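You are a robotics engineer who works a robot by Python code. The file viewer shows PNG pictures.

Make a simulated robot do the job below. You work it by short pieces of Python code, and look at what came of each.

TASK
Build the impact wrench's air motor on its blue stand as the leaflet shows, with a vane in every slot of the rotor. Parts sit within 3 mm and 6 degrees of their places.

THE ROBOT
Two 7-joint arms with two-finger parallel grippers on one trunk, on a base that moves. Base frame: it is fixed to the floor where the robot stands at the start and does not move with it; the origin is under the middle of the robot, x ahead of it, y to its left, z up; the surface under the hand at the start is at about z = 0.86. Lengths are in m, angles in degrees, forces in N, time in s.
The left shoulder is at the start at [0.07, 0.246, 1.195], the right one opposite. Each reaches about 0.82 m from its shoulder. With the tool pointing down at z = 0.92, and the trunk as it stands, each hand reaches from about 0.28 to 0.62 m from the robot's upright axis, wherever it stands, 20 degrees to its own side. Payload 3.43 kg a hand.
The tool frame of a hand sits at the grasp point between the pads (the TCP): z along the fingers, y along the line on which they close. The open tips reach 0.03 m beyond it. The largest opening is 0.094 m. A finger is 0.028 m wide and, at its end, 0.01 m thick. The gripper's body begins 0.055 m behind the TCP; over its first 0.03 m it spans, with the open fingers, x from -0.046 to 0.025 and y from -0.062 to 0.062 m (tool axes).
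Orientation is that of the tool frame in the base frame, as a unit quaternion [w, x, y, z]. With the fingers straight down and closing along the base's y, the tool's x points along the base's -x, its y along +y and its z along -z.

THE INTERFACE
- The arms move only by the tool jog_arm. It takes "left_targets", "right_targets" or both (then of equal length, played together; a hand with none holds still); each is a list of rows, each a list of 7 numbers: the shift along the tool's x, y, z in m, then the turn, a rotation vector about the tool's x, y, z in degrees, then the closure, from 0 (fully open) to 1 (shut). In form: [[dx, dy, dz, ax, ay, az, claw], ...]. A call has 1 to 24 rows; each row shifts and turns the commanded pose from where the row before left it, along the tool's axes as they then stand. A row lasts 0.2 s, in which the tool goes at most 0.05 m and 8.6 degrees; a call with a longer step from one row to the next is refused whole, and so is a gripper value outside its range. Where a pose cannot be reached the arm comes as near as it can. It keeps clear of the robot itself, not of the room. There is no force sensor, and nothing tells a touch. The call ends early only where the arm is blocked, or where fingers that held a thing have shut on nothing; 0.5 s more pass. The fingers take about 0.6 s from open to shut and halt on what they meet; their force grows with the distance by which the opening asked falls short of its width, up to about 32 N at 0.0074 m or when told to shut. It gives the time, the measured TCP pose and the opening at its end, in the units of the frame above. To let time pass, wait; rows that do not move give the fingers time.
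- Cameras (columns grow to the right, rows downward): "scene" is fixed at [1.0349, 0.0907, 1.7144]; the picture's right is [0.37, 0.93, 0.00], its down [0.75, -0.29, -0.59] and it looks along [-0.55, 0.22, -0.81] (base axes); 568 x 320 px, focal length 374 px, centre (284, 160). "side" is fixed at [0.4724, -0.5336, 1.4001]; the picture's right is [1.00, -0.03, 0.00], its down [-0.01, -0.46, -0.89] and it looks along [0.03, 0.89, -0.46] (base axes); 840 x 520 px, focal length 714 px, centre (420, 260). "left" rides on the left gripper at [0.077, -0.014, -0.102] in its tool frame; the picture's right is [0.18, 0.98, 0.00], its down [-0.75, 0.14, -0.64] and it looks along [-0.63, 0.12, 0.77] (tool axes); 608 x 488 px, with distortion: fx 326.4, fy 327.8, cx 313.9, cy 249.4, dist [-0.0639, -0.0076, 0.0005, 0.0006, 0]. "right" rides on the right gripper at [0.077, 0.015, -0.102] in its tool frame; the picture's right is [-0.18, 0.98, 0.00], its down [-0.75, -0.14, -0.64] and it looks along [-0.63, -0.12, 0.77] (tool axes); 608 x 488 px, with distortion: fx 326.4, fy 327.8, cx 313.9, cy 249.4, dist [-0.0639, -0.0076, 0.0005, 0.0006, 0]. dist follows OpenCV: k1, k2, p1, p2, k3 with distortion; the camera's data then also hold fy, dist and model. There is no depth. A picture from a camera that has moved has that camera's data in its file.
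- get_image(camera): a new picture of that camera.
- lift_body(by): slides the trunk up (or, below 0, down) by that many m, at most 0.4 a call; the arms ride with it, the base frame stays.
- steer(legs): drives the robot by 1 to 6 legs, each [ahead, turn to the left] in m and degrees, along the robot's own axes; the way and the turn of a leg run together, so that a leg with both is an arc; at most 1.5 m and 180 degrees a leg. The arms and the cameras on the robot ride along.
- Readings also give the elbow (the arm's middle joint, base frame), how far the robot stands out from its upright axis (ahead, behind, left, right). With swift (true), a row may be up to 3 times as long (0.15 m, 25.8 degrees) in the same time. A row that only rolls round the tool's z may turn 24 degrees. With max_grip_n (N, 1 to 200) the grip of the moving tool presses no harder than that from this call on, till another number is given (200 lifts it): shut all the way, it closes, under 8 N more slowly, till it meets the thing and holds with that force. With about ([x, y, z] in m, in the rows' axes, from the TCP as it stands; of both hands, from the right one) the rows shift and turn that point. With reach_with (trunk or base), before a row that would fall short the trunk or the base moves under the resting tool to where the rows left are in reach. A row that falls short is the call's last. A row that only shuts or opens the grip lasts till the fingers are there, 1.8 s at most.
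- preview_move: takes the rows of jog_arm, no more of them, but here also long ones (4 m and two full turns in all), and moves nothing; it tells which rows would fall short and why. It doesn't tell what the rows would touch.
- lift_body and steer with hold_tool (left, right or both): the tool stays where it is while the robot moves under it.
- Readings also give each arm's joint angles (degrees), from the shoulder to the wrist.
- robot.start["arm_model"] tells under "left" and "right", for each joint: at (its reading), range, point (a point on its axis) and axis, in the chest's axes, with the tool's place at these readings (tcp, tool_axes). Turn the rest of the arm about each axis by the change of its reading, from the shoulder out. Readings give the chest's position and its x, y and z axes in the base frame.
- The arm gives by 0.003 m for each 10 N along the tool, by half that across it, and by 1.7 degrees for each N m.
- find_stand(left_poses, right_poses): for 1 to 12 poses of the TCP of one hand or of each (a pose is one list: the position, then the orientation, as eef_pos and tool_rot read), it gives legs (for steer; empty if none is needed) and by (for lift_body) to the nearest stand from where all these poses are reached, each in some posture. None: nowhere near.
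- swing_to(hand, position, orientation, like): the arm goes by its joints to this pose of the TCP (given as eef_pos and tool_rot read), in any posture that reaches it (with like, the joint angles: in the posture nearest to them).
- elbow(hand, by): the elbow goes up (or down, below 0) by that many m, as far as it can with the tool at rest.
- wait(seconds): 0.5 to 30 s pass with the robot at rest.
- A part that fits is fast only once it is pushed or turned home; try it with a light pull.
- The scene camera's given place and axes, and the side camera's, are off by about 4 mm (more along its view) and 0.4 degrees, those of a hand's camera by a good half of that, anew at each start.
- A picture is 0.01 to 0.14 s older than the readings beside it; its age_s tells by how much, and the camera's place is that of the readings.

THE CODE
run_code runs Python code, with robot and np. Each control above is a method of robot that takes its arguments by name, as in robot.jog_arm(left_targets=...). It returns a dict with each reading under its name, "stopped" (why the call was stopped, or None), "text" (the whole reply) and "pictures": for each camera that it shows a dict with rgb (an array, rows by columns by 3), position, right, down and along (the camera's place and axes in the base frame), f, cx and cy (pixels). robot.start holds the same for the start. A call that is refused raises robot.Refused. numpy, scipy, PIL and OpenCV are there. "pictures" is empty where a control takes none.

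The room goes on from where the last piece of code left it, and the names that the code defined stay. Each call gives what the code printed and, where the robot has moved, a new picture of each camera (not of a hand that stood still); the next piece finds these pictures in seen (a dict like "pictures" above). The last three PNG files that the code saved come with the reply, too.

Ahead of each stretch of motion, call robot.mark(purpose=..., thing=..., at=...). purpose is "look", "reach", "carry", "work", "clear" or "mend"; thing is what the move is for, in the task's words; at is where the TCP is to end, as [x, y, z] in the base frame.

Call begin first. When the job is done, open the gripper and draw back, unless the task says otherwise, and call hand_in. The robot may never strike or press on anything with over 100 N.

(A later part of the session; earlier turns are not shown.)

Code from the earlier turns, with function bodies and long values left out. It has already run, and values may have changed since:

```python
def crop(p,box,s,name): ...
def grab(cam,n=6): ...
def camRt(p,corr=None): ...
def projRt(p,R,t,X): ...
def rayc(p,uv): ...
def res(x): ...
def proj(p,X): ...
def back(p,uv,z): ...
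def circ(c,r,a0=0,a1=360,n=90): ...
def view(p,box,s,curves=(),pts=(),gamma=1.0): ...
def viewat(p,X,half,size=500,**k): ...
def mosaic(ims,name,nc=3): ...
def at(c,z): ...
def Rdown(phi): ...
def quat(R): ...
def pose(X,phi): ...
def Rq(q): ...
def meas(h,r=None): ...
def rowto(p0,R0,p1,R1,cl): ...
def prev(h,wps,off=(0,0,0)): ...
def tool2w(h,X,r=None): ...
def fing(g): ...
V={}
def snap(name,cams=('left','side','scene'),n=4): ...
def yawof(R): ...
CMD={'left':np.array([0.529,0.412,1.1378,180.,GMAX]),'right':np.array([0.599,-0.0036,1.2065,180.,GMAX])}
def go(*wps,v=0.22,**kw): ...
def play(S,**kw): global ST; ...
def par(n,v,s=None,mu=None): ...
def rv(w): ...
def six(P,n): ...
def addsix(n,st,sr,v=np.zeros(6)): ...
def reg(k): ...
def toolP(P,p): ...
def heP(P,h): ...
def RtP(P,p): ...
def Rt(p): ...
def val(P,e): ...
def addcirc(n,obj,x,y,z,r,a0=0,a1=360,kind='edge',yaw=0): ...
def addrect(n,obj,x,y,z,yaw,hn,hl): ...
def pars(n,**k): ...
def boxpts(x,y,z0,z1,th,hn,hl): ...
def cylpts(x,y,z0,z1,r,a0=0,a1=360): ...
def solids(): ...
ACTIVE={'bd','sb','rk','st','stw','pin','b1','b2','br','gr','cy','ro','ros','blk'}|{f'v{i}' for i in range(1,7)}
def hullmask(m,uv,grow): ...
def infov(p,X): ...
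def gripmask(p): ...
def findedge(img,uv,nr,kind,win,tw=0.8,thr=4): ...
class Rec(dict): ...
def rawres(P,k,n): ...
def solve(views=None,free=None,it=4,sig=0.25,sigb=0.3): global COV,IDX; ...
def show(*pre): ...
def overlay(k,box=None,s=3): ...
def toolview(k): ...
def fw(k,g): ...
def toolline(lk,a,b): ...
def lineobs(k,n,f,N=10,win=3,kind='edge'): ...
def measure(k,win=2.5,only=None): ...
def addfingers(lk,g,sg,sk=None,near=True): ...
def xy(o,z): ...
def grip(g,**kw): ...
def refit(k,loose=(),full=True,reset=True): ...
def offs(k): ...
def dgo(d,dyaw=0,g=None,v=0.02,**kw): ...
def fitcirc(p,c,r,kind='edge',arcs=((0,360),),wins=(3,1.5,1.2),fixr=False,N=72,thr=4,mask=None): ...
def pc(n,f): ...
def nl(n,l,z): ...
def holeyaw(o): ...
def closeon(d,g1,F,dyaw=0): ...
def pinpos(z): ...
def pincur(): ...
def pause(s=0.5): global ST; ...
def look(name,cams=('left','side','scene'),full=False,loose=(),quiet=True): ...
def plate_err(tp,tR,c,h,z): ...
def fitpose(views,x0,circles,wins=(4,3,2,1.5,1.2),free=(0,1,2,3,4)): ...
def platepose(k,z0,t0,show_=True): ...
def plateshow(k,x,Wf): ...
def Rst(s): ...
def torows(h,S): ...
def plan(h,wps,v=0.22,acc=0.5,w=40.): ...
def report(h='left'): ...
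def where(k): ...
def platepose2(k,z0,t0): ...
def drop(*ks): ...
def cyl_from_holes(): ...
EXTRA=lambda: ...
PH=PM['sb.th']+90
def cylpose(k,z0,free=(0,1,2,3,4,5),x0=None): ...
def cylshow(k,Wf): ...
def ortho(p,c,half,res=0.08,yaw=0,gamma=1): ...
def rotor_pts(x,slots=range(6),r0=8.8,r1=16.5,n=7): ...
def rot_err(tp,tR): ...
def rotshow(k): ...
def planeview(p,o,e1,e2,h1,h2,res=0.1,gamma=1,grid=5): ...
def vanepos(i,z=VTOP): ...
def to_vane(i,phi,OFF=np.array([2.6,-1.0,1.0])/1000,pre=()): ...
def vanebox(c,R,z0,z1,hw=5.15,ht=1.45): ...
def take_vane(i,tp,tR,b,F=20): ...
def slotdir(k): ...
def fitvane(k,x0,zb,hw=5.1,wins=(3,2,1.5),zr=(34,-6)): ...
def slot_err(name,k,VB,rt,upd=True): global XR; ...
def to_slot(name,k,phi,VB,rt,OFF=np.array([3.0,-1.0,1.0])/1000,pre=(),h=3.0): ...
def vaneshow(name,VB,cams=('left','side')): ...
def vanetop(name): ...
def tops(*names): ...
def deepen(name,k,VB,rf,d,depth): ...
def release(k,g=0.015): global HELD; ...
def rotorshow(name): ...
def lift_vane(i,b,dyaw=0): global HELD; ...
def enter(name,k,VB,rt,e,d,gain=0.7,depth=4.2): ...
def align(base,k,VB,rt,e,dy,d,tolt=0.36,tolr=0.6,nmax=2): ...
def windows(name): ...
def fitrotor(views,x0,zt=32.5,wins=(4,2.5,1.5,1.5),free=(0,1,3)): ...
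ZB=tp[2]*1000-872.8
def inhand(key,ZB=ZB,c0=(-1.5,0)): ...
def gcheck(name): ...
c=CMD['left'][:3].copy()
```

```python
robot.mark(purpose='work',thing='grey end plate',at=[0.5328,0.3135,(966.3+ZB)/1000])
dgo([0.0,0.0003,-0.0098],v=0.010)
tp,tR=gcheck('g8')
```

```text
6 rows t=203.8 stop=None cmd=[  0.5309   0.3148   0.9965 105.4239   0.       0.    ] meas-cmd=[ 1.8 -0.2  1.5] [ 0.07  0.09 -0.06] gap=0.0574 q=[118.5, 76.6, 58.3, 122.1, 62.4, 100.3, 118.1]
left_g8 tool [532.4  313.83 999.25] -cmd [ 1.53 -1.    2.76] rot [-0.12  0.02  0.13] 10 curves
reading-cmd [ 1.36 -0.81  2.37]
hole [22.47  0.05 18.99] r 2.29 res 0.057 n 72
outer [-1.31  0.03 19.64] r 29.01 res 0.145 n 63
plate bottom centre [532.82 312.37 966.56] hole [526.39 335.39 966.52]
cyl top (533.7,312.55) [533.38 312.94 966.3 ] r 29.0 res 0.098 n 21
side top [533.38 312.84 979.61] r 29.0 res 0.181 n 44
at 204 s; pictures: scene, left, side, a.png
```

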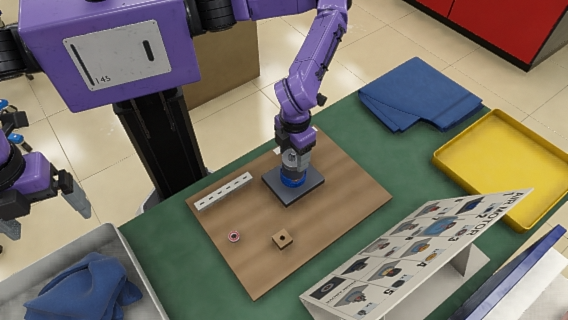

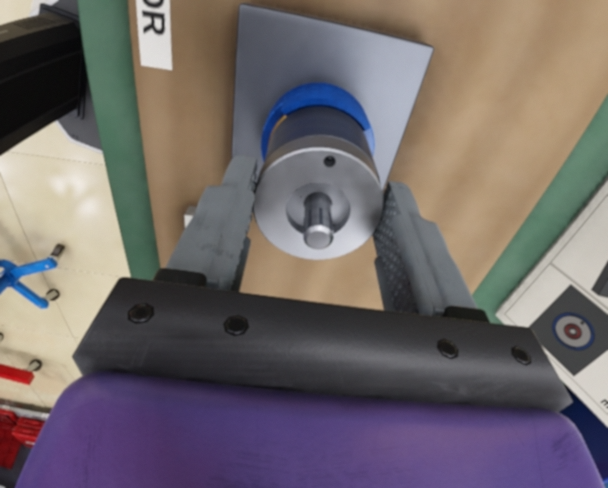

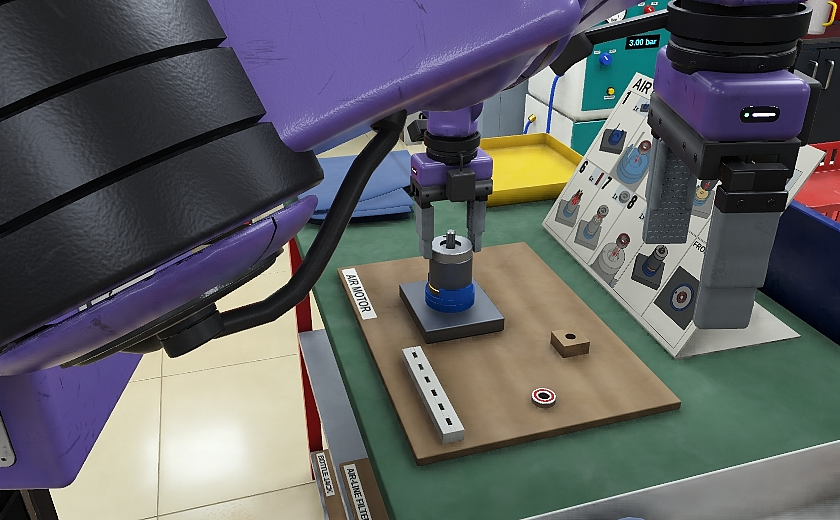

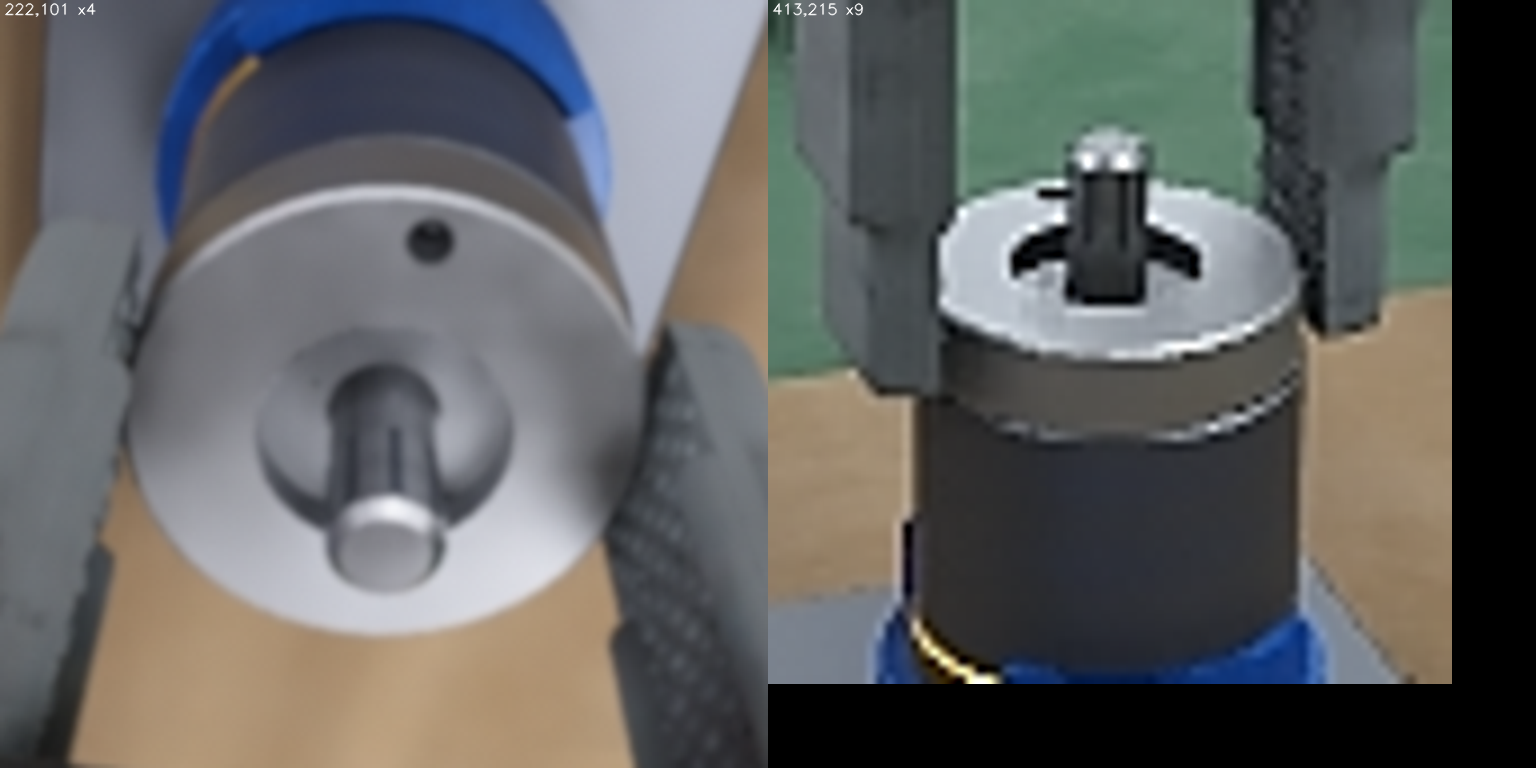

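```python
c=CMD['left'][:3].copy()
robot.mark(purpose='clear',thing='grey end plate',at=(c+[0,0,0.045]).tolist())
s1=CMD['left'].copy(); s1[2]+=0.002; s1[4]=0.072
play(np.array([s1,s1])); HELD=[]
robot.mark(purpose='reach',thing='second bearing',at=xy('b2',0.905).tolist())
OFF=np.array([0.0015,-0.0005,0.0])
S=plan('left',[(np.r_[c[:2],1.045],None,None,0.02,0.12),(xy('b2',1.0)-OFF,PH,0.05,0.06),(xy('b2',0.923)-OFF,None,None,0,0.10)])
print(np.round(S,3))
play(S)
tp,tR=look('c1',loose=('b2.x','b2.y'))
show('b2','b')
X=xy('b2',0.88)
print('bearing in tool',np.round(tR.T@(xy('b2',0.8808)-tp)*1000,2))
mosaic([viewat(V['left_c1'],X,0.04,600),viewat(V['side_c1'],X,0.05,600),viewat(V['side_c1'],xy('st',0.96),0.05,600),viewat(V['scene_c1'],xy('st',0.966),0.05,600)],'a.png',2)
```

```text
2 rows t=204.5 stop=None cmd=[  0.5309   0.3148   0.9985 105.4239   0.072    0.    ] meas-cmd=[ 1.8 -0.  -1.2] [ 0.07  0.09 -0.06] gap=0.0722 q=[118.4, 76.7, 58.2, 122.0, 62.4, 100.2, 118.0]
[[  0.531   0.315   1.008 105.424   0.072   0.   ]
 [  0.531   0.314   1.031 105.424   0.072   0.   ]
 [  0.544   0.288   1.039 105.417   0.069   0.   ]
 [  0.563   0.251   1.03  105.408   0.065   0.   ]
 [  0.581   0.213   1.022 105.398   0.061   0.   ]
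 [  0.6     0.176   1.013 105.388   0.056   0.   ]
 [  0.616   0.143   0.999 105.38    0.053   0.   ]
 [  0.625   0.125   0.976 105.376   0.051   0.   ]
 [  0.628   0.12    0.952 105.374   0.05    0.   ]
 [  0.628   0.119   0.932 105.374   0.05    0.   ]
 [  0.628   0.119   0.923 105.374   0.05    0.   ]]
11 rows t=207.2 stop=None cmd=[  0.6282   0.1189   0.923  105.3739   0.05     0.    ] meas-cmd=[ 2.8 -1.4 -2.1] [-0.18  0.14 -0.01] gap=0.0496 q=[96.2, 32.2, 69.0, 93.1, 69.9, 85.4, 139.7]
left_c1 tool [630.2  116.71 921.61] -cmd [ 2.05 -2.19 -1.39] rot [-0.32  0.11  0.02] 7 curves
b2 x=629.46(0.16) y=118.46(0.18)
b rr=10.07 z=880.63
bearing in tool [ 2.08 -0.12 40.8 ]
at 207 s; pictures: scene, left, side, a.png
```

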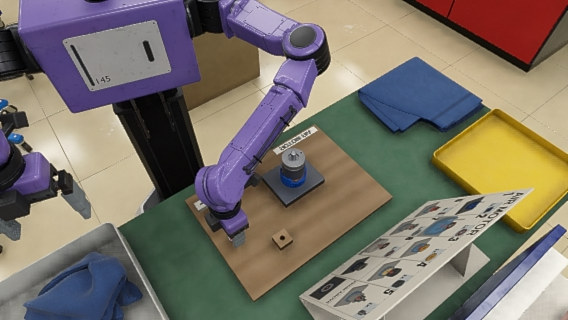

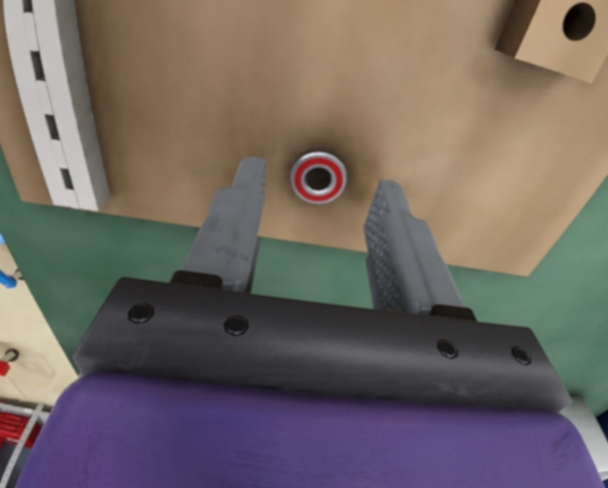

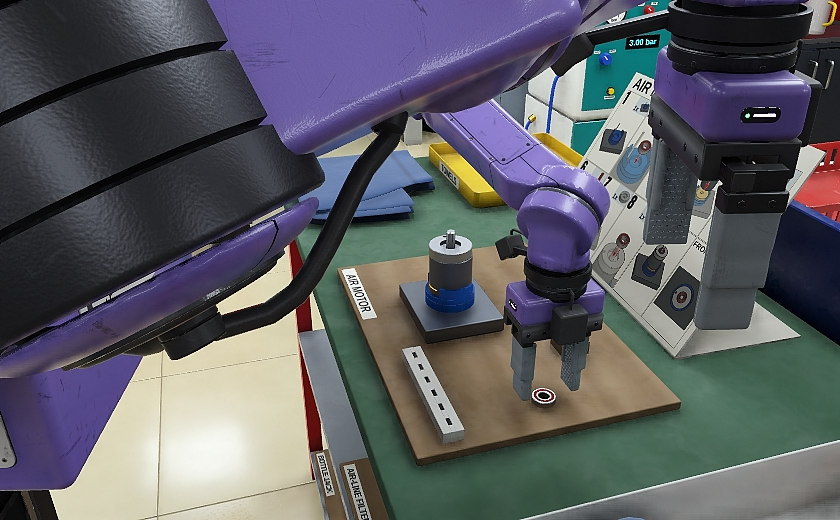

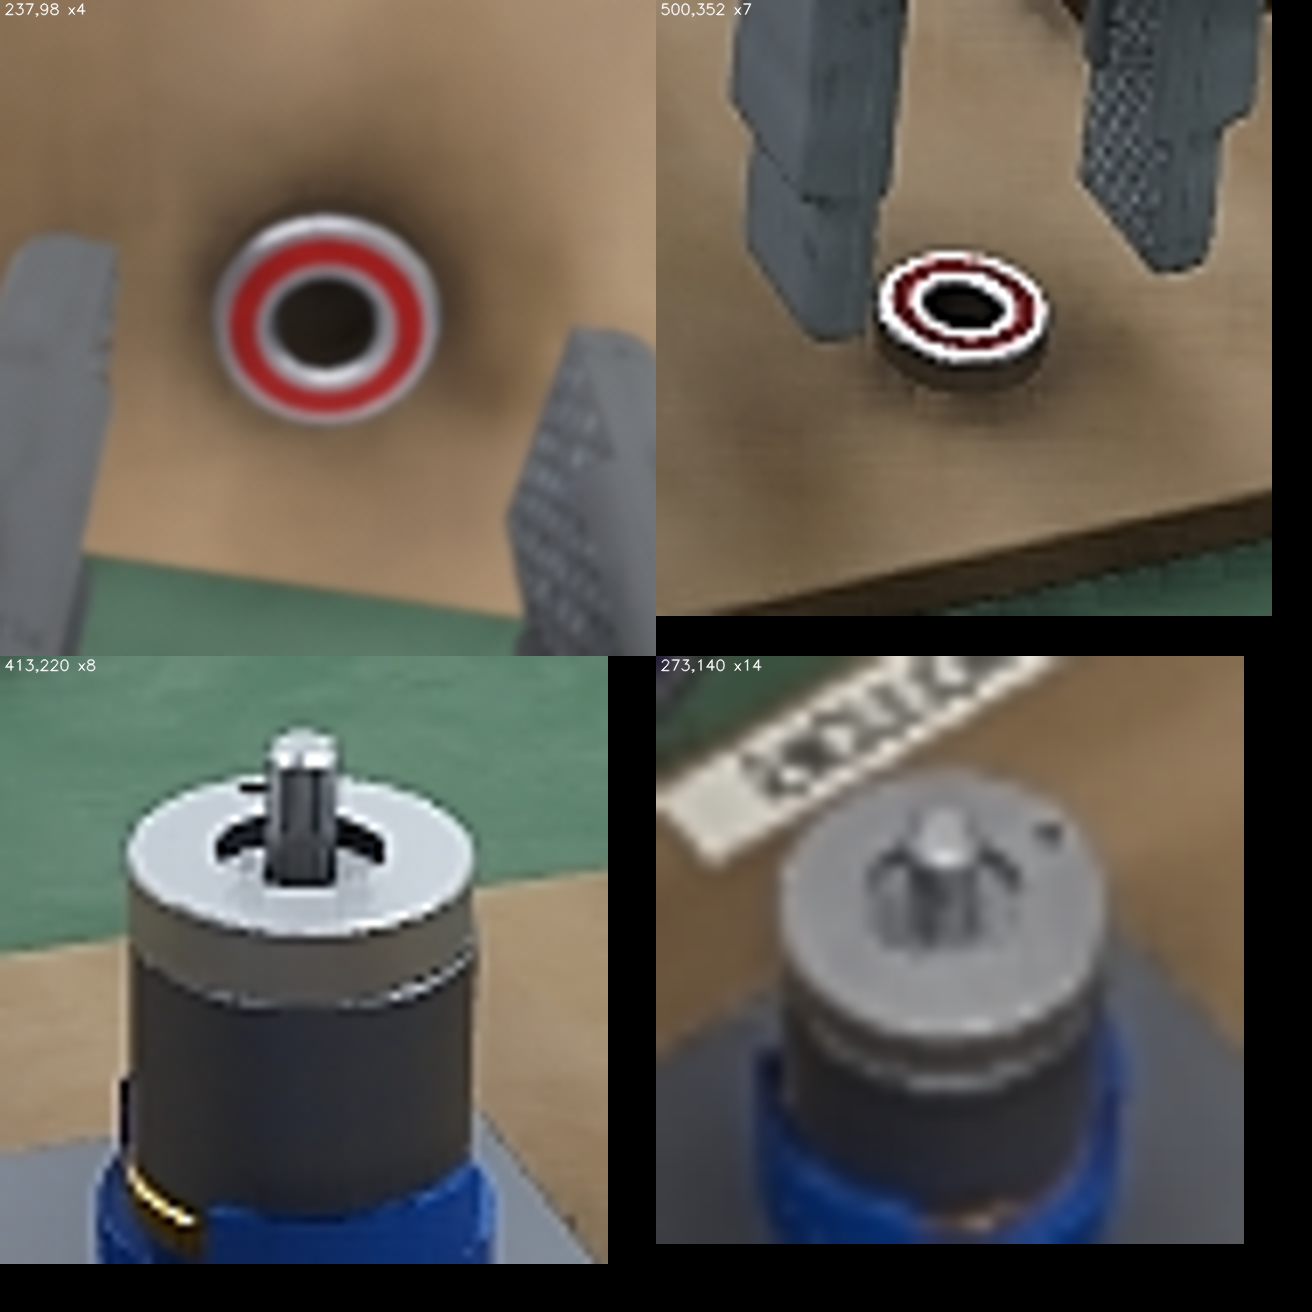

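```python
go((xy('b2',0.9058)-offs('left_c1'),None,0.046),v=0.025)
tp,tR=look('c2',loose=('b2.x','b2.y'))
b=tR.T@(xy('b2',0.8807)-tp)*1000; print('bearing in tool',np.round(b,2))
pc('red',fitcirc(toolview('left_c2'),b,10.1,'red'))
mosaic([viewat(V['left_c2'],X,0.04,600),viewat(V['side_c2'],X,0.05,600)],'a.png',2)
```

```text
4 rows t=208.3 stop=None cmd=[  0.6274   0.1206   0.9072 105.3739   0.046    0.    ] meas-cmd=[ 1.5 -2.2 -1.9] [-0.34  0.12 -0.01] gap=0.0462 q=[94.6, 32.4, 68.4, 93.1, 69.1, 83.7, 140.7]
left_c2 tool [627.66 118.71 905.96] -cmd [ 0.25 -1.93 -1.24] rot [-0.34  0.14  0.04] 6 curves
bearing in tool [-0.61  1.83 25.25]
red [-0.57  1.82 25.25] r 10.17 res 0.036 n 72
at 208 s; pictures: scene, left, side, a.png
```

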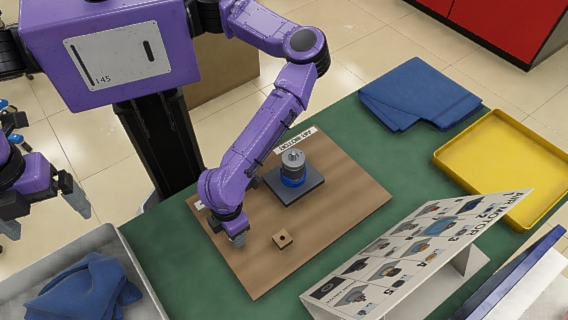

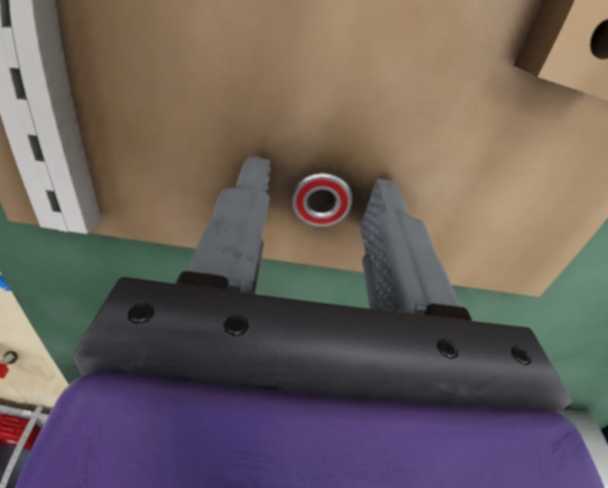

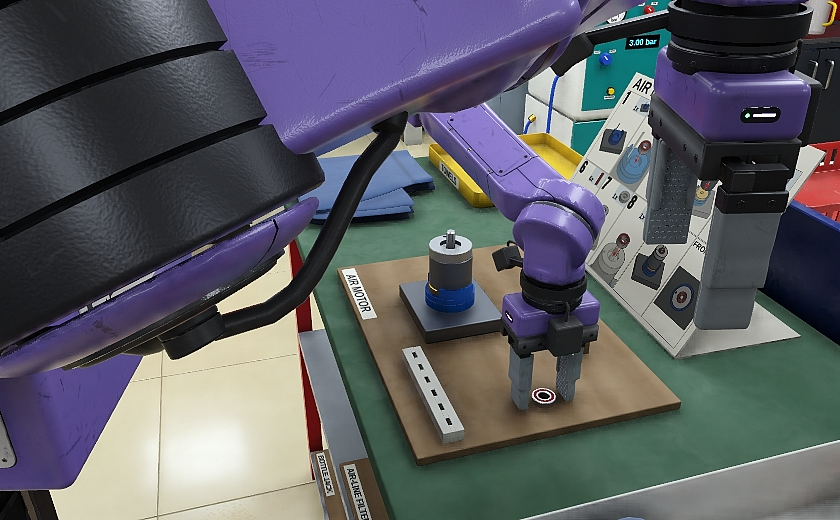

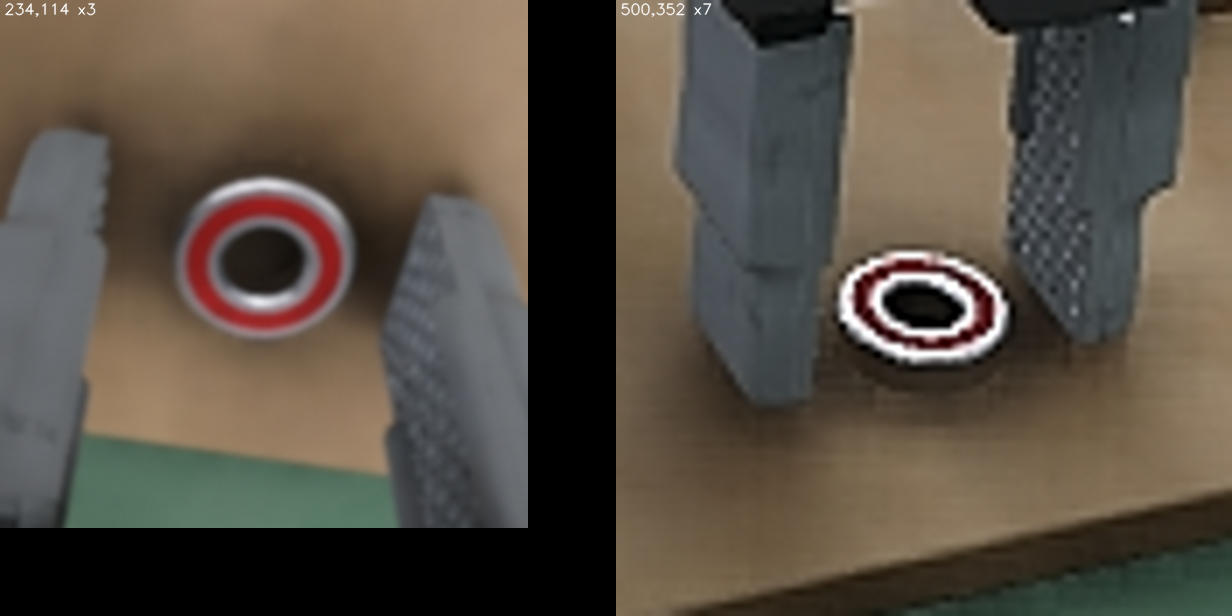

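```python
closeon(tR@np.array([0.6*b[0],0.6*b[1],0.3])/1000,0.036,22)
tp,tR=look('c3',loose=('b2.x','b2.y'))
b=tR.T@(xy('b2',0.8807)-tp)*1000; print('bearing in tool',np.round(b,2))
pc('red',fitcirc(toolview('left_c3'),b,10.1,'red'))
mosaic([viewat(V['left_c3'],X,0.03,600),viewat(V['side_c3'],X,0.04,600)],'a.png',2)
```

```text
2 rows t=209.4 stop=None cmd=[  0.6286   0.1206   0.9069 105.3739   0.       0.    ] meas-cmd=[ 0.4 -1.5 -3. ] [-0.34  0.12 -0.01] gap=0.0268 q=[94.5, 32.1, 68.5, 92.7, 69.2, 83.7, 140.5]
left_c3 tool [628.99 118.22 905.32] -cmd [ 0.43 -2.35 -1.57] rot [-0.35  0.14  0.05] 6 curves
bearing in tool [ 0.08  0.04 24.62]
red [ 0.11 -0.01 24.62] r 10.1 res 0.085 n 72
at 209 s; pictures: scene, left, side, a.png
```

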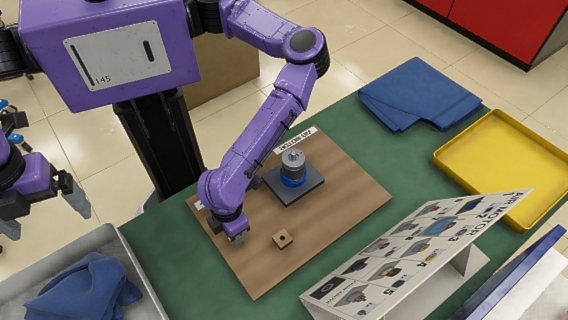

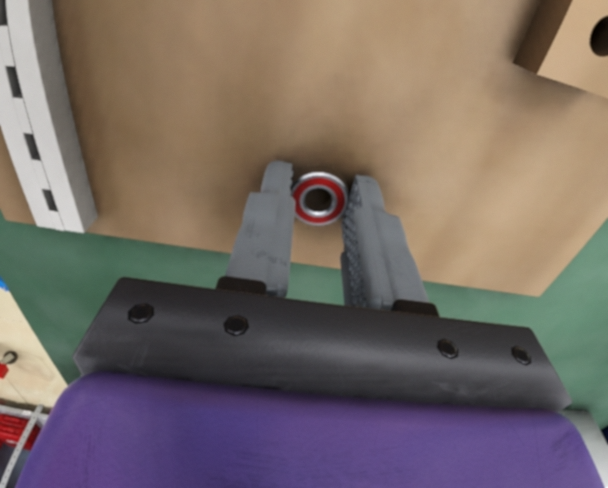

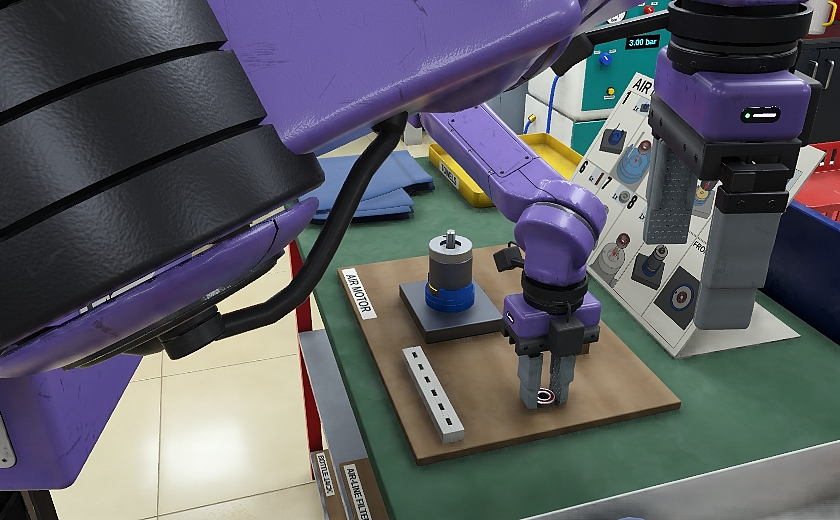

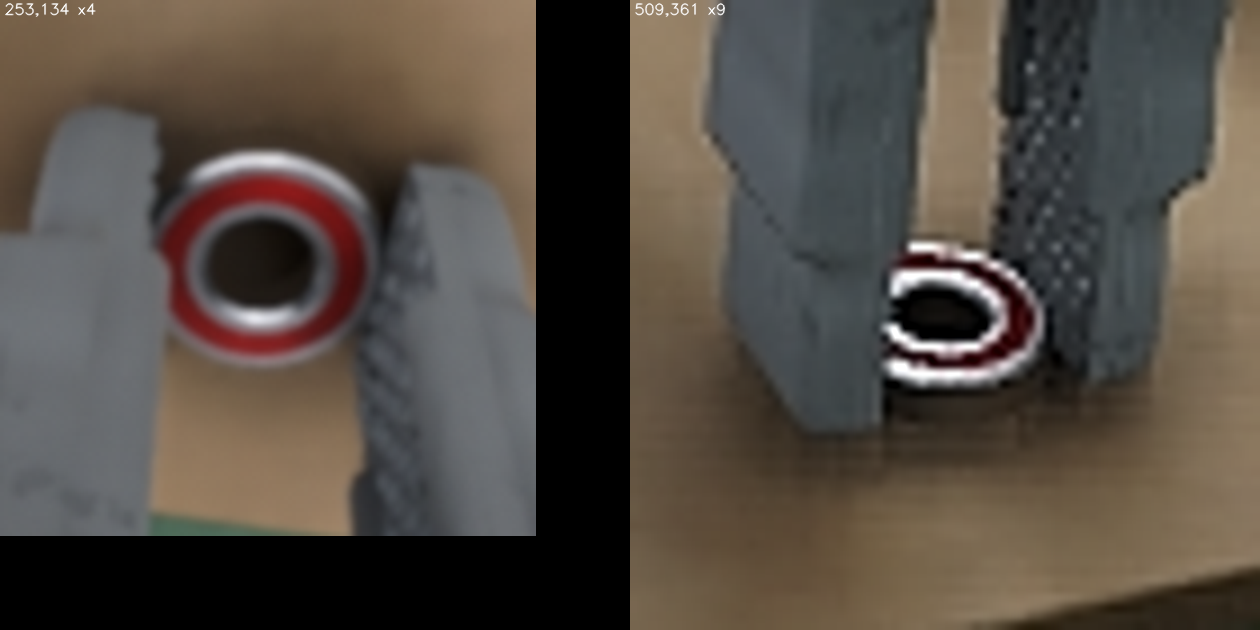

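```python
ZT=b[2]; ACTIVE.discard('b2'); HELD=[cylpts(0,0,ZT,ZT+8,15)]
SH=np.array([0.5329,0.3121,1.0004])
T=SH+[0,0,(5+ZT+8)/1000]-np.array([0.0015,-0.0007,0.0004])
robot.mark(purpose='carry',thing='second bearing',at=[SH[0],SH[1],1.011])
c=CMD['left'][:3].copy()
S=plan('left',[(np.r_[c[:2],1.055],None,None,0.09,0.18),(np.r_[T[:2],1.058],PH,None,0.016),(T,None,None,0,0.03)])
print(np.round(S[:,:3],3))
play(S)
def bcheck(name):
    tp,tR=look(name,('left','side')); key='left_'+name; p=V[key]
    print('reading-cmd',np.round((p['tp']-p['cmd'][:3])*1000,2))
    f=fitcirc(toolview(key),[0.1,0,ZT],10.1,'red'); pc('red in hand',f)
    cb=(tp+tR@np.array([f['c'][0],f['c'][1],ZT+8])/1000)*1000; print('bearing bottom centre',np.round(cb,2))
    g=fitcirc(p,[533.0,312.3,979.5],29,'edge',arcs=((PH-70,PH+85),),wins=(3,1.5,1.2),fixr=True); pc('plate top',g)
    h=fitcirc(p,[526.6,335.4,980.15],2.2,wins=(3,1.5,1.2)); pc('plate hole',h)
    pc('side red',fitcirc(V['side_'+name],cb+[0,0,8],10.1,'red'))
    pc('side plate top',fitcirc(V['side_'+name],[533.0,312.3,979.5],29,'edge',arcs=((150,390),),wins=(2,1.5,1.2),fixr=True))
    X=cb/1000
    mosaic([viewat(p,X+[0,0,-0.005],0.04,800),viewat(V['side_'+name],X,0.04,700)],'a.png',2); drop(key)
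    return tp,tR
tp,tR=bcheck('c4')
```

```text
[[0.629 0.121 0.916]
 [0.629 0.121 0.942]
 [0.628 0.121 0.975]
 [0.625 0.127 1.009]
 [0.616 0.146 1.038]
 [0.6   0.178 1.054]
 [0.582 0.214 1.056]
 [0.563 0.25  1.057]
 [0.545 0.286 1.058]
 [0.533 0.31  1.053]
 [0.531 0.313 1.042]
 [0.531 0.313 1.038]]
12 rows t=212.3 stop=None cmd=[  0.5314   0.3128   1.0376 105.3739   0.       0.    ] meas-cmd=[ 2.3 -0.8 -0.5] [-0.25  0.05 -0.1 ] gap=0.0268 q=[123.3, 76.1, 59.8, 121.5, 64.1, 106.7, 114.7]
left_c4 tool [ 533.43  312.04 1037.07] -cmd [ 2.03 -0.76 -0.54] rot [-0.33  0.22  0.02] 13 curves
reading-cmd [ 1.95 -0.04 -0.73]
red in hand [ 0.14 -0.02 24.62] r 10.13 res 0.076 n 72
bearing bottom centre [ 533.25  311.99 1004.46]
plate top [532.43 312.38 979.5 ] r 29.0 res 0.258 n 29
plate hole [526.33 335.59 980.15] r 2.23 res 0.138 n 72
side red [ 533.23  311.11 1012.46] r 9.49 res 0.06 n 51
side plate top [532.74 312.34 979.5 ] r 29.0 res 0.136 n 48
at 212 s; pictures: scene, left, side, a.png
```

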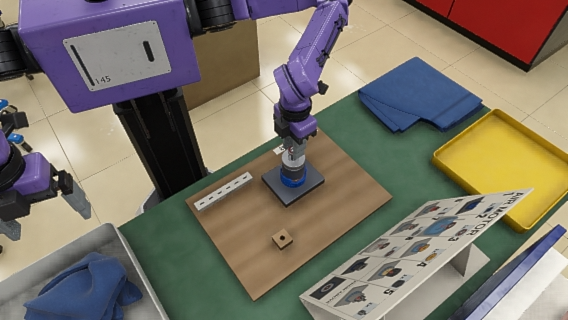

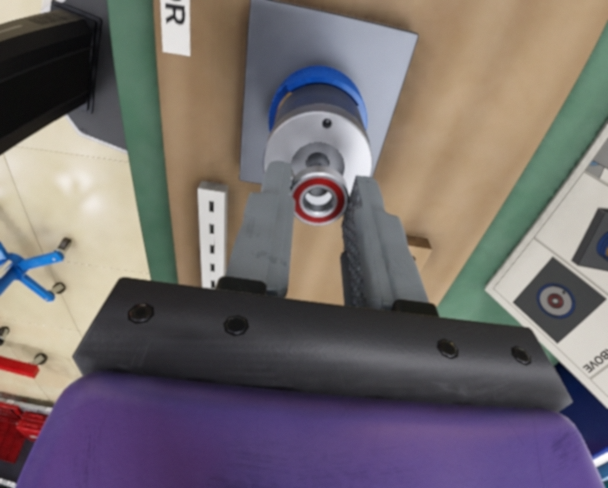

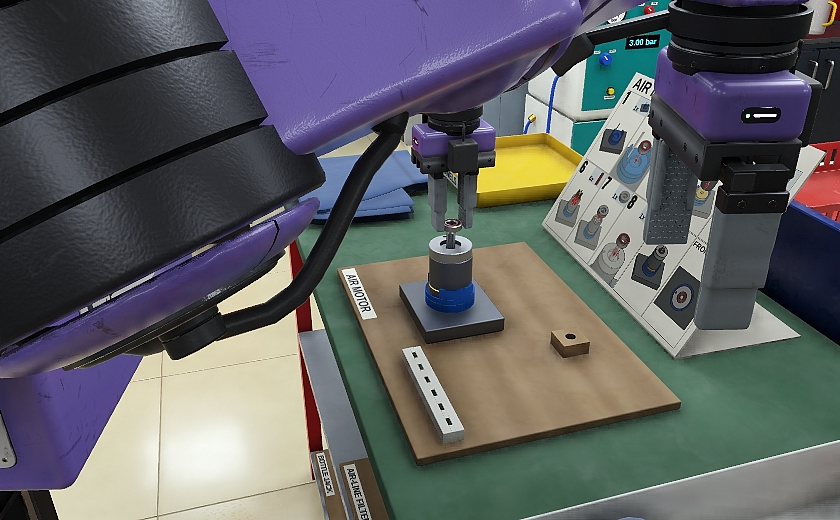

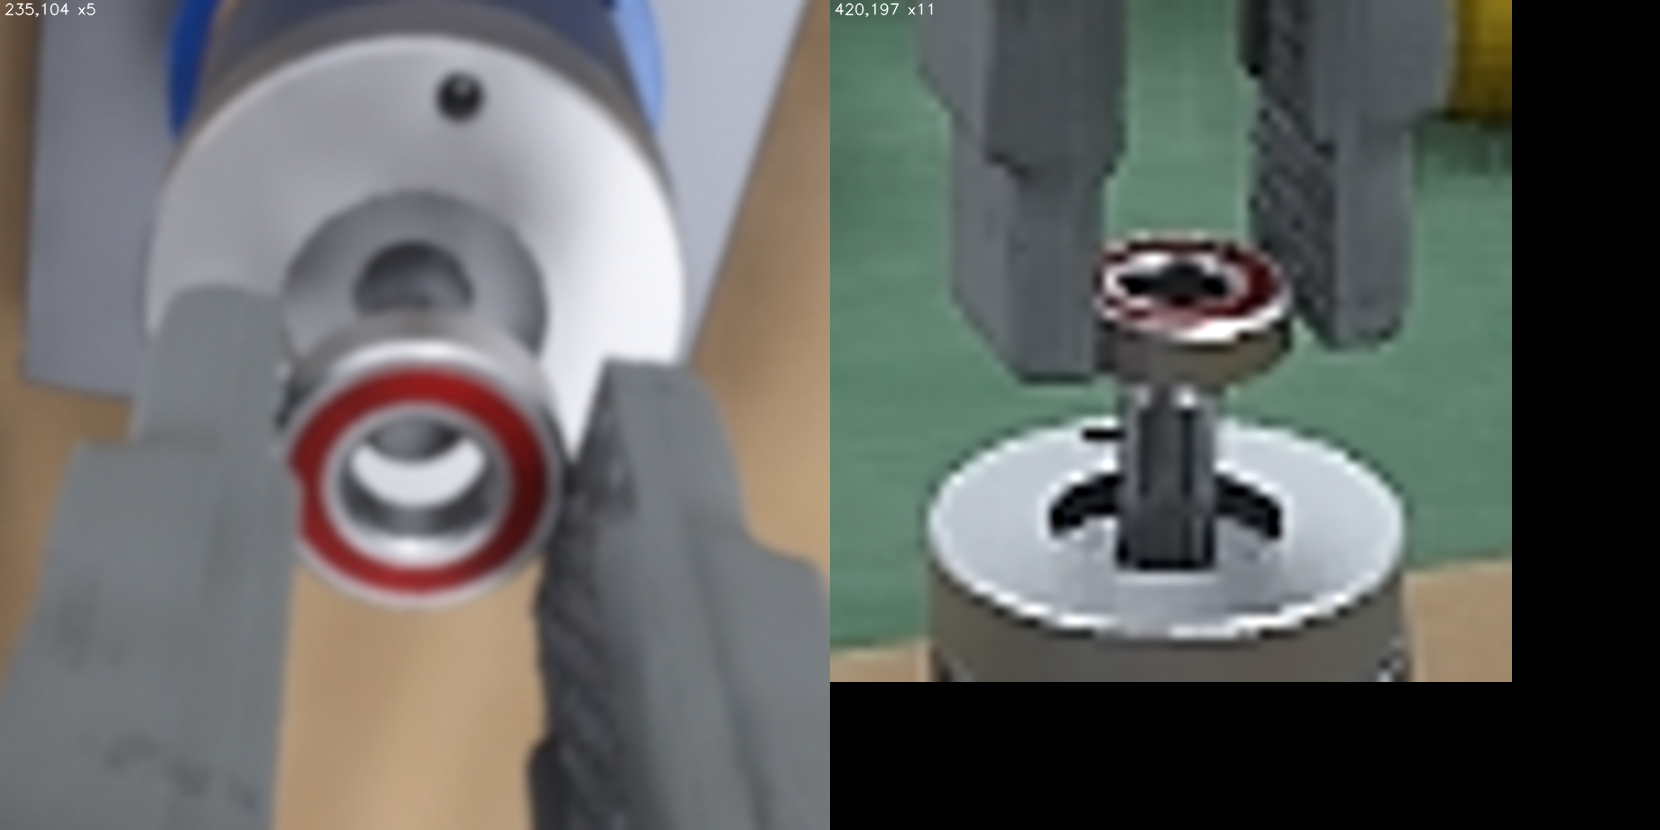

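```python
c=CMD['left'][:3].copy()
go((c+[-0.0005,0.0002,-0.002],None,None,0.001),(c+[-0.0005,0.0002,-0.0095],None,None),v=0.009)
tp,tR=bcheck('c5')
```

```text
6 rows t=214.1 stop=None cmd=[  0.5309   0.313    1.0281 105.3739   0.       0.    ] meas-cmd=[ 1.7 -0.4 -0.2] [-0.25  0.05 -0.01] gap=0.0268 q=[122.3, 76.4, 59.3, 121.9, 63.7, 105.1, 115.7]
left_c5 tool [ 532.45  312.16 1027.3 ] -cmd [ 1.55 -0.84 -0.82] rot [-0.33  0.16  0.07] 13 curves
reading-cmd [ 2.75 -0.64 -1.53]
red in hand [ 0.14  0.   24.62] r 10.13 res 0.077 n 72
bearing bottom centre [532.32 312.11 994.68]
plate top [532.49 312.47 979.5 ] r 29.0 res 0.164 n 29
plate hole [526.26 335.61 980.15] r 2.26 res 0.13 n 72
side red [ 532.2   310.8  1002.68] r 9.59 res 0.081 n 34
side plate top [532.69 312.12 979.5 ] r 29.0 res 0.141 n 48
at 214 s; pictures: scene, left, side, a.png
```

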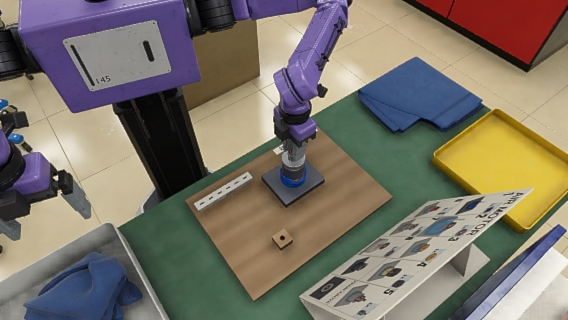

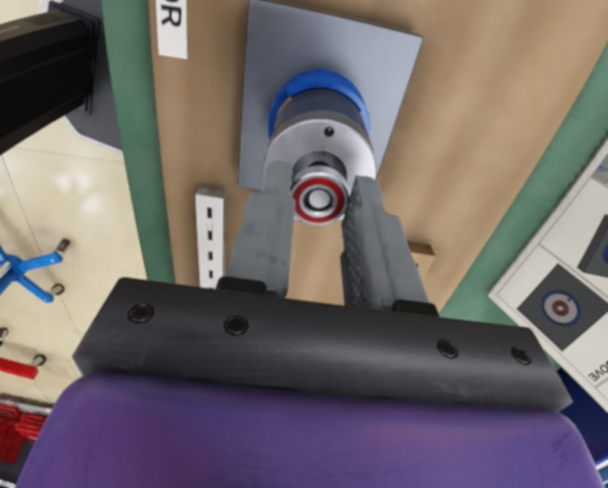

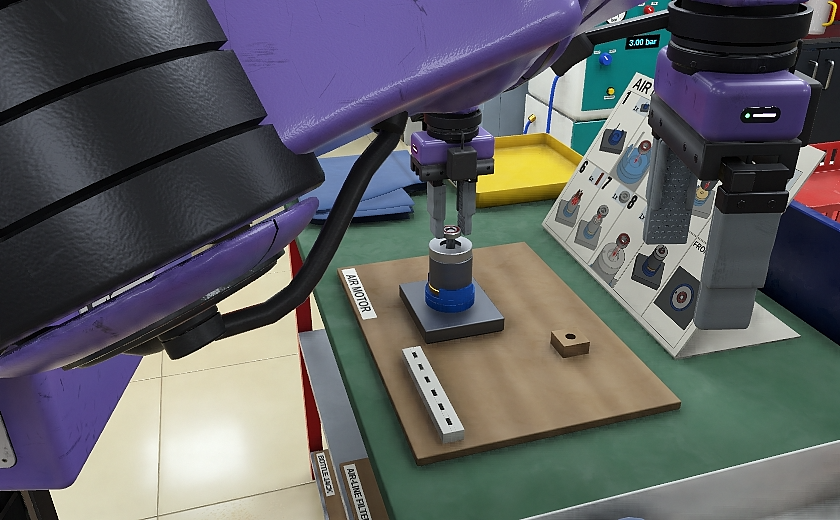

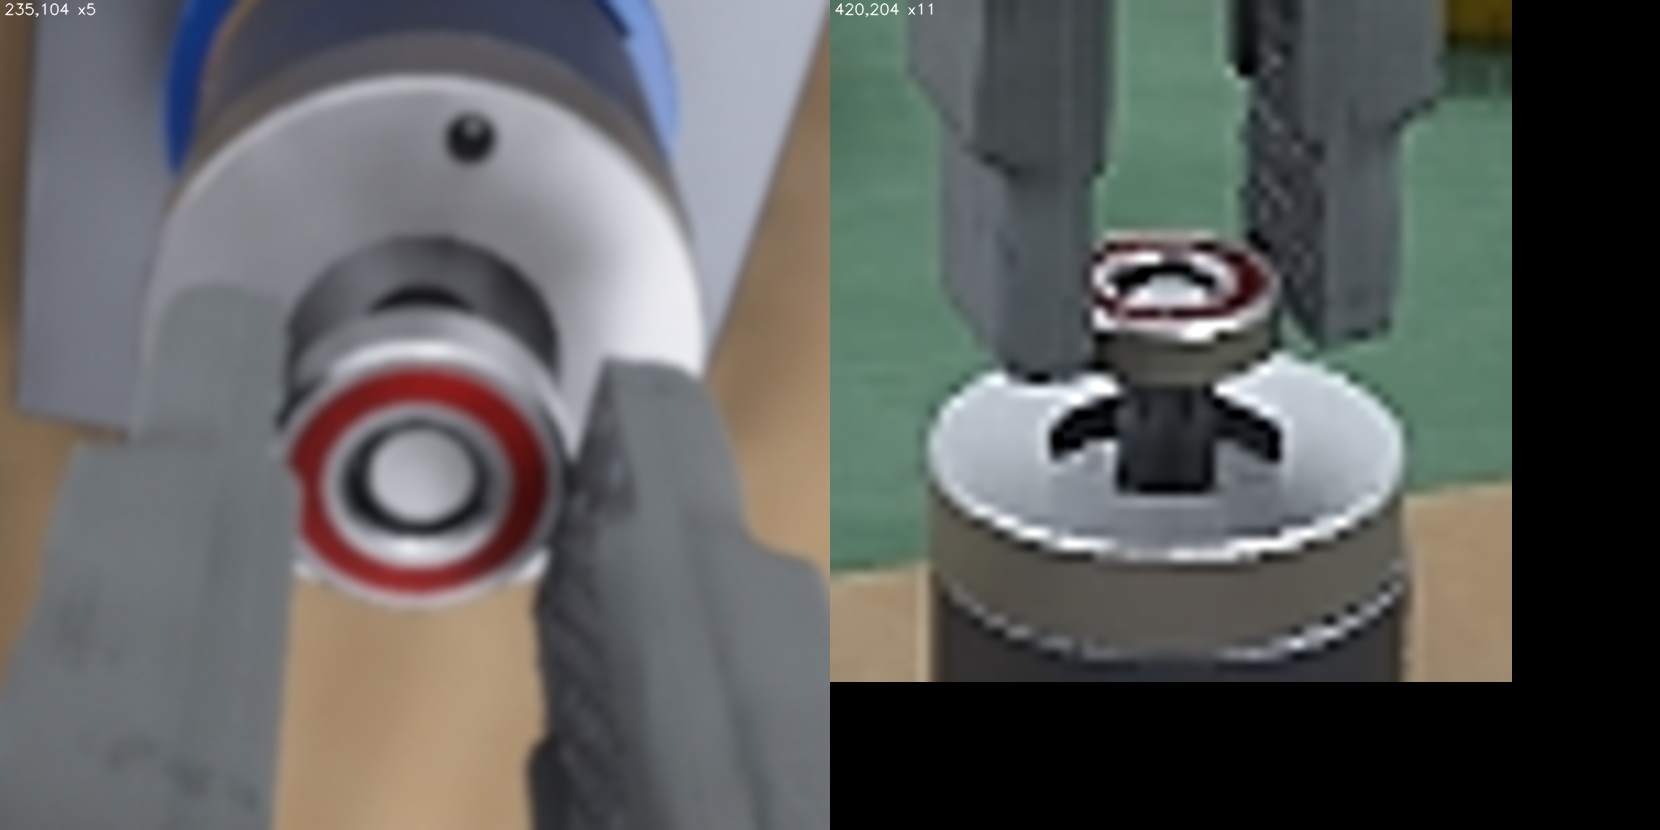

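```python
dgo([0.0001,0.0002,-0.0166],v=0.014)
tp,tR=bcheck('c6')
```

```text
7 rows t=216.0 stop=None cmd=[  0.531    0.3132   1.0115 105.3739   0.       0.    ] meas-cmd=[ 0.1 -0.3 -1.8] [-0.32 -0.04 -0.01] gap=0.0268 q=[120.5, 76.5, 58.3, 122.2, 63.2, 102.2, 117.3]
left_c6 tool [ 532.41  312.18 1010.79] -cmd [ 1.41 -1.02 -0.73] rot [-0.29  0.1   0.1 ] 13 curves
reading-cmd [ 2.36 -1.06  0.01]
red in hand [ 0.25  0.09 24.62] r 10.12 res 0.097 n 55
bearing bottom centre [532.38 312.28 978.17]
plate top [532.57 312.31 979.5 ] r 29.0 res 0.093 n 26
plate hole [526.45 335.32 980.15] r 2.2 res 0.067 n 72
side red [531.65 312.04 986.17] r 9.93 res 0.021 n 24
side plate top [532.5  311.67 979.5 ] r 29.0 res 0.069 n 44
at 216 s; pictures: scene, left, side, a.png
```

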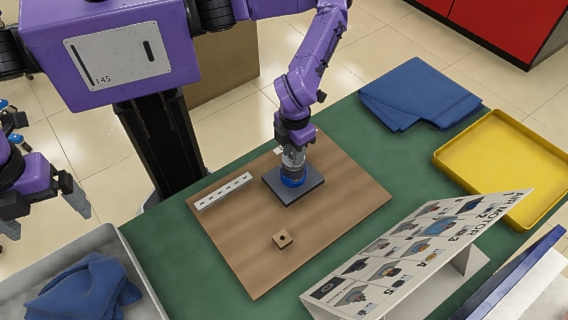

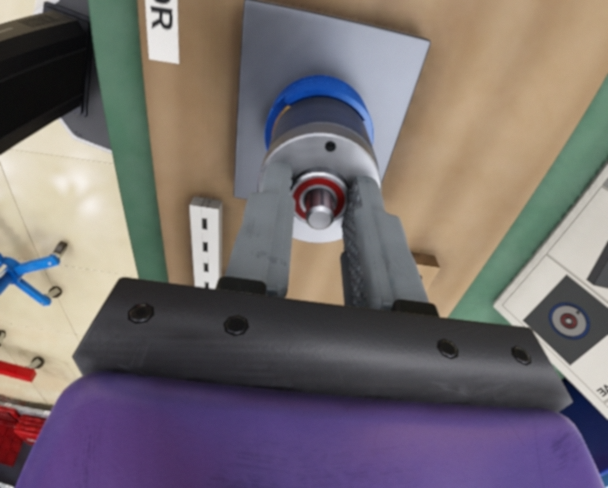

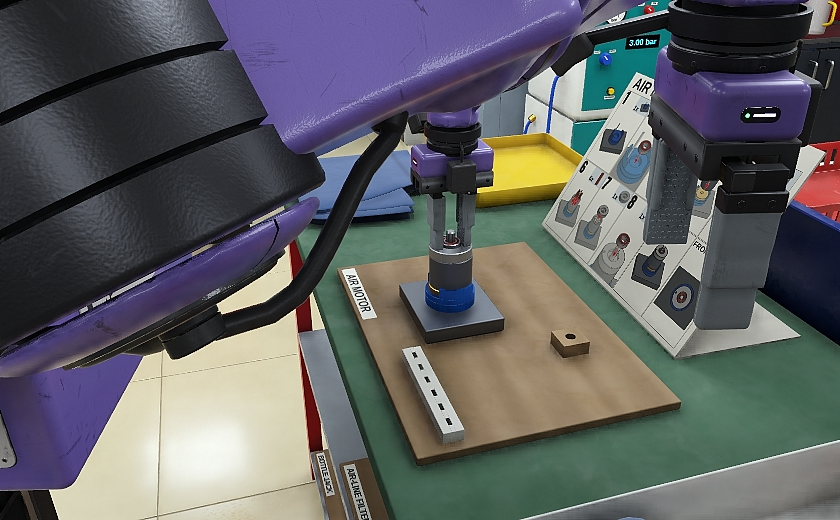

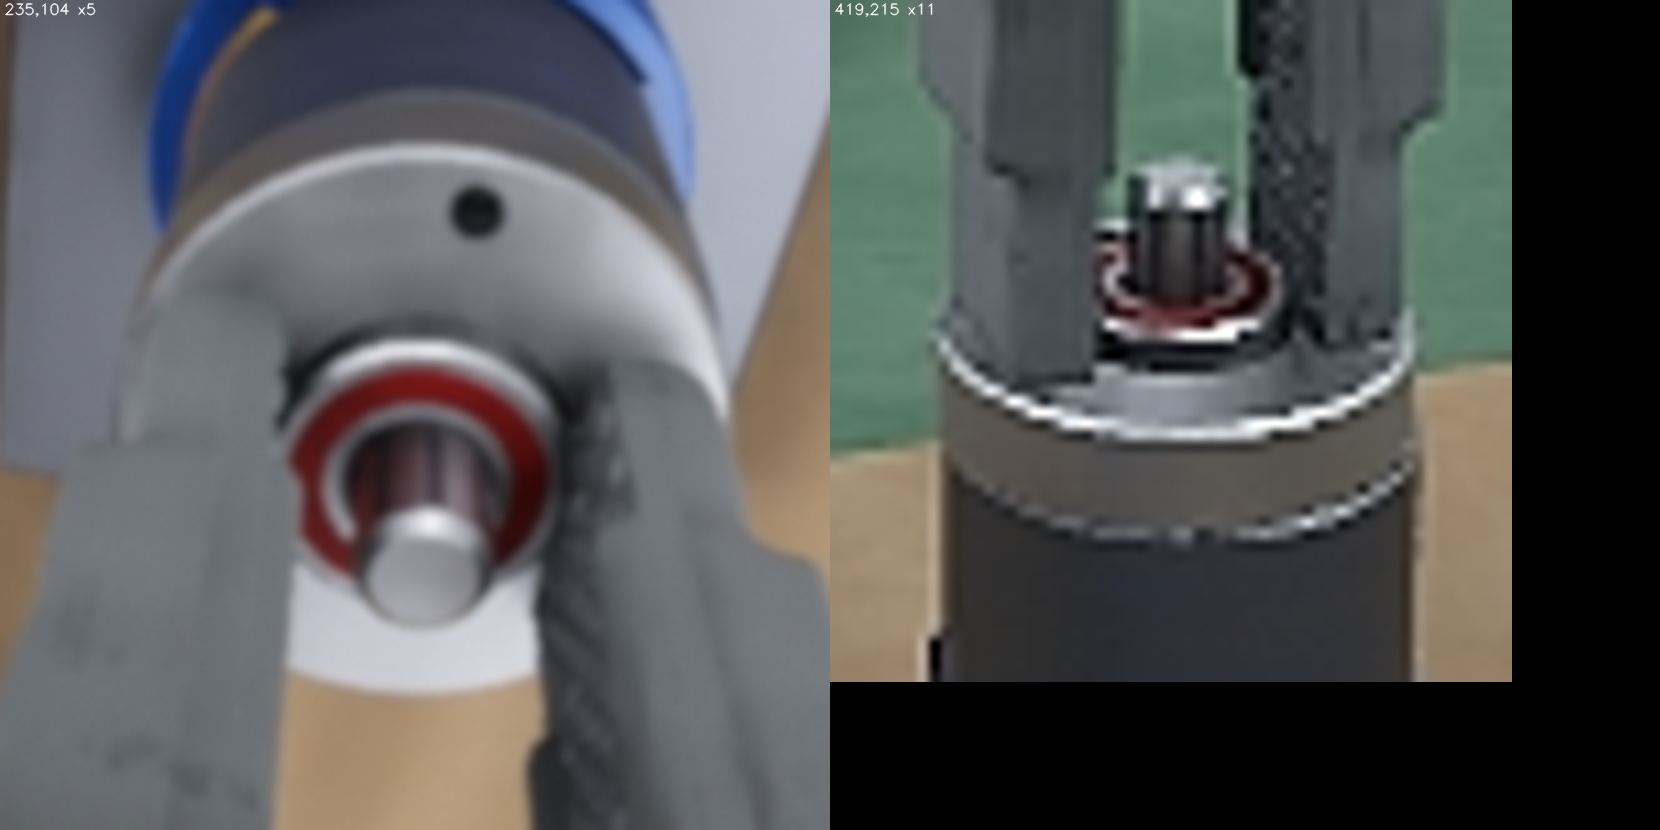

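```python
c=CMD['left'][:3].copy()
robot.mark(purpose='clear',thing='second bearing',at=(c+[0,0,0.05]).tolist())
grip(0.042); HELD=[]
tp,tR=look('c7',('left','side')); p=V['left_c7']; drop('left_c7')
g=fitcirc(p,[533.0,312.3,979.5],29,'edge',arcs=((PH-50,PH+60),(PH+140,PH+215)),wins=(3,1.5,1.2),fixr=True); pc('plate top',g)
for z in (981,982.2,983.5):
    pc('red',fitcirc(p,[532.6,312.3,z],10.1,'red',arcs=((PH-100,PH+115),)))
    pc('side red',fitcirc(V['side_c7'],[532.6,312.3,z],10.1,'red',arcs=((160,380),),fixr=True))
X=np.array([0.5326,0.3123,0.98])
mosaic([viewat(p,X,0.04,800),viewat(V['side_c7'],X,0.04,700)],'a.png',2)
```

```text
1 rows t=216.5 stop=None cmd=[  0.531    0.3132   1.0115 105.3739   0.042    0.    ] meas-cmd=[-0.2 -0.4 -1.8] [-0.09  0.07 -0.01] gap=0.0419 q=[120.5, 76.4, 58.3, 122.2, 63.1, 102.1, 117.3]
left_c7 tool [ 532.18  312.07 1010.84] -cmd [ 1.18 -1.13 -0.68] rot [-0.24  0.09  0.12] 11 curves
plate top [533.32 312.59 979.5 ] r 29.0 res 0.106 n 36
red [533.93 311.32 981.  ] r 10.39 res 0.047 n 43
side red [533.48 315.4  981.  ] r 10.1 res 0.199 n 39
red [533.6  311.95 982.2 ] r 10.3 res 0.047 n 43
side red [533.33 313.01 982.2 ] r 10.1 res 0.201 n 39
red [533.23 312.63 983.5 ] r 10.2 res 0.048 n 43
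side red [533.2  310.42 983.5 ] r 10.1 res 0.183 n 39
at 217 s; pictures: scene, left, side, a.png
```

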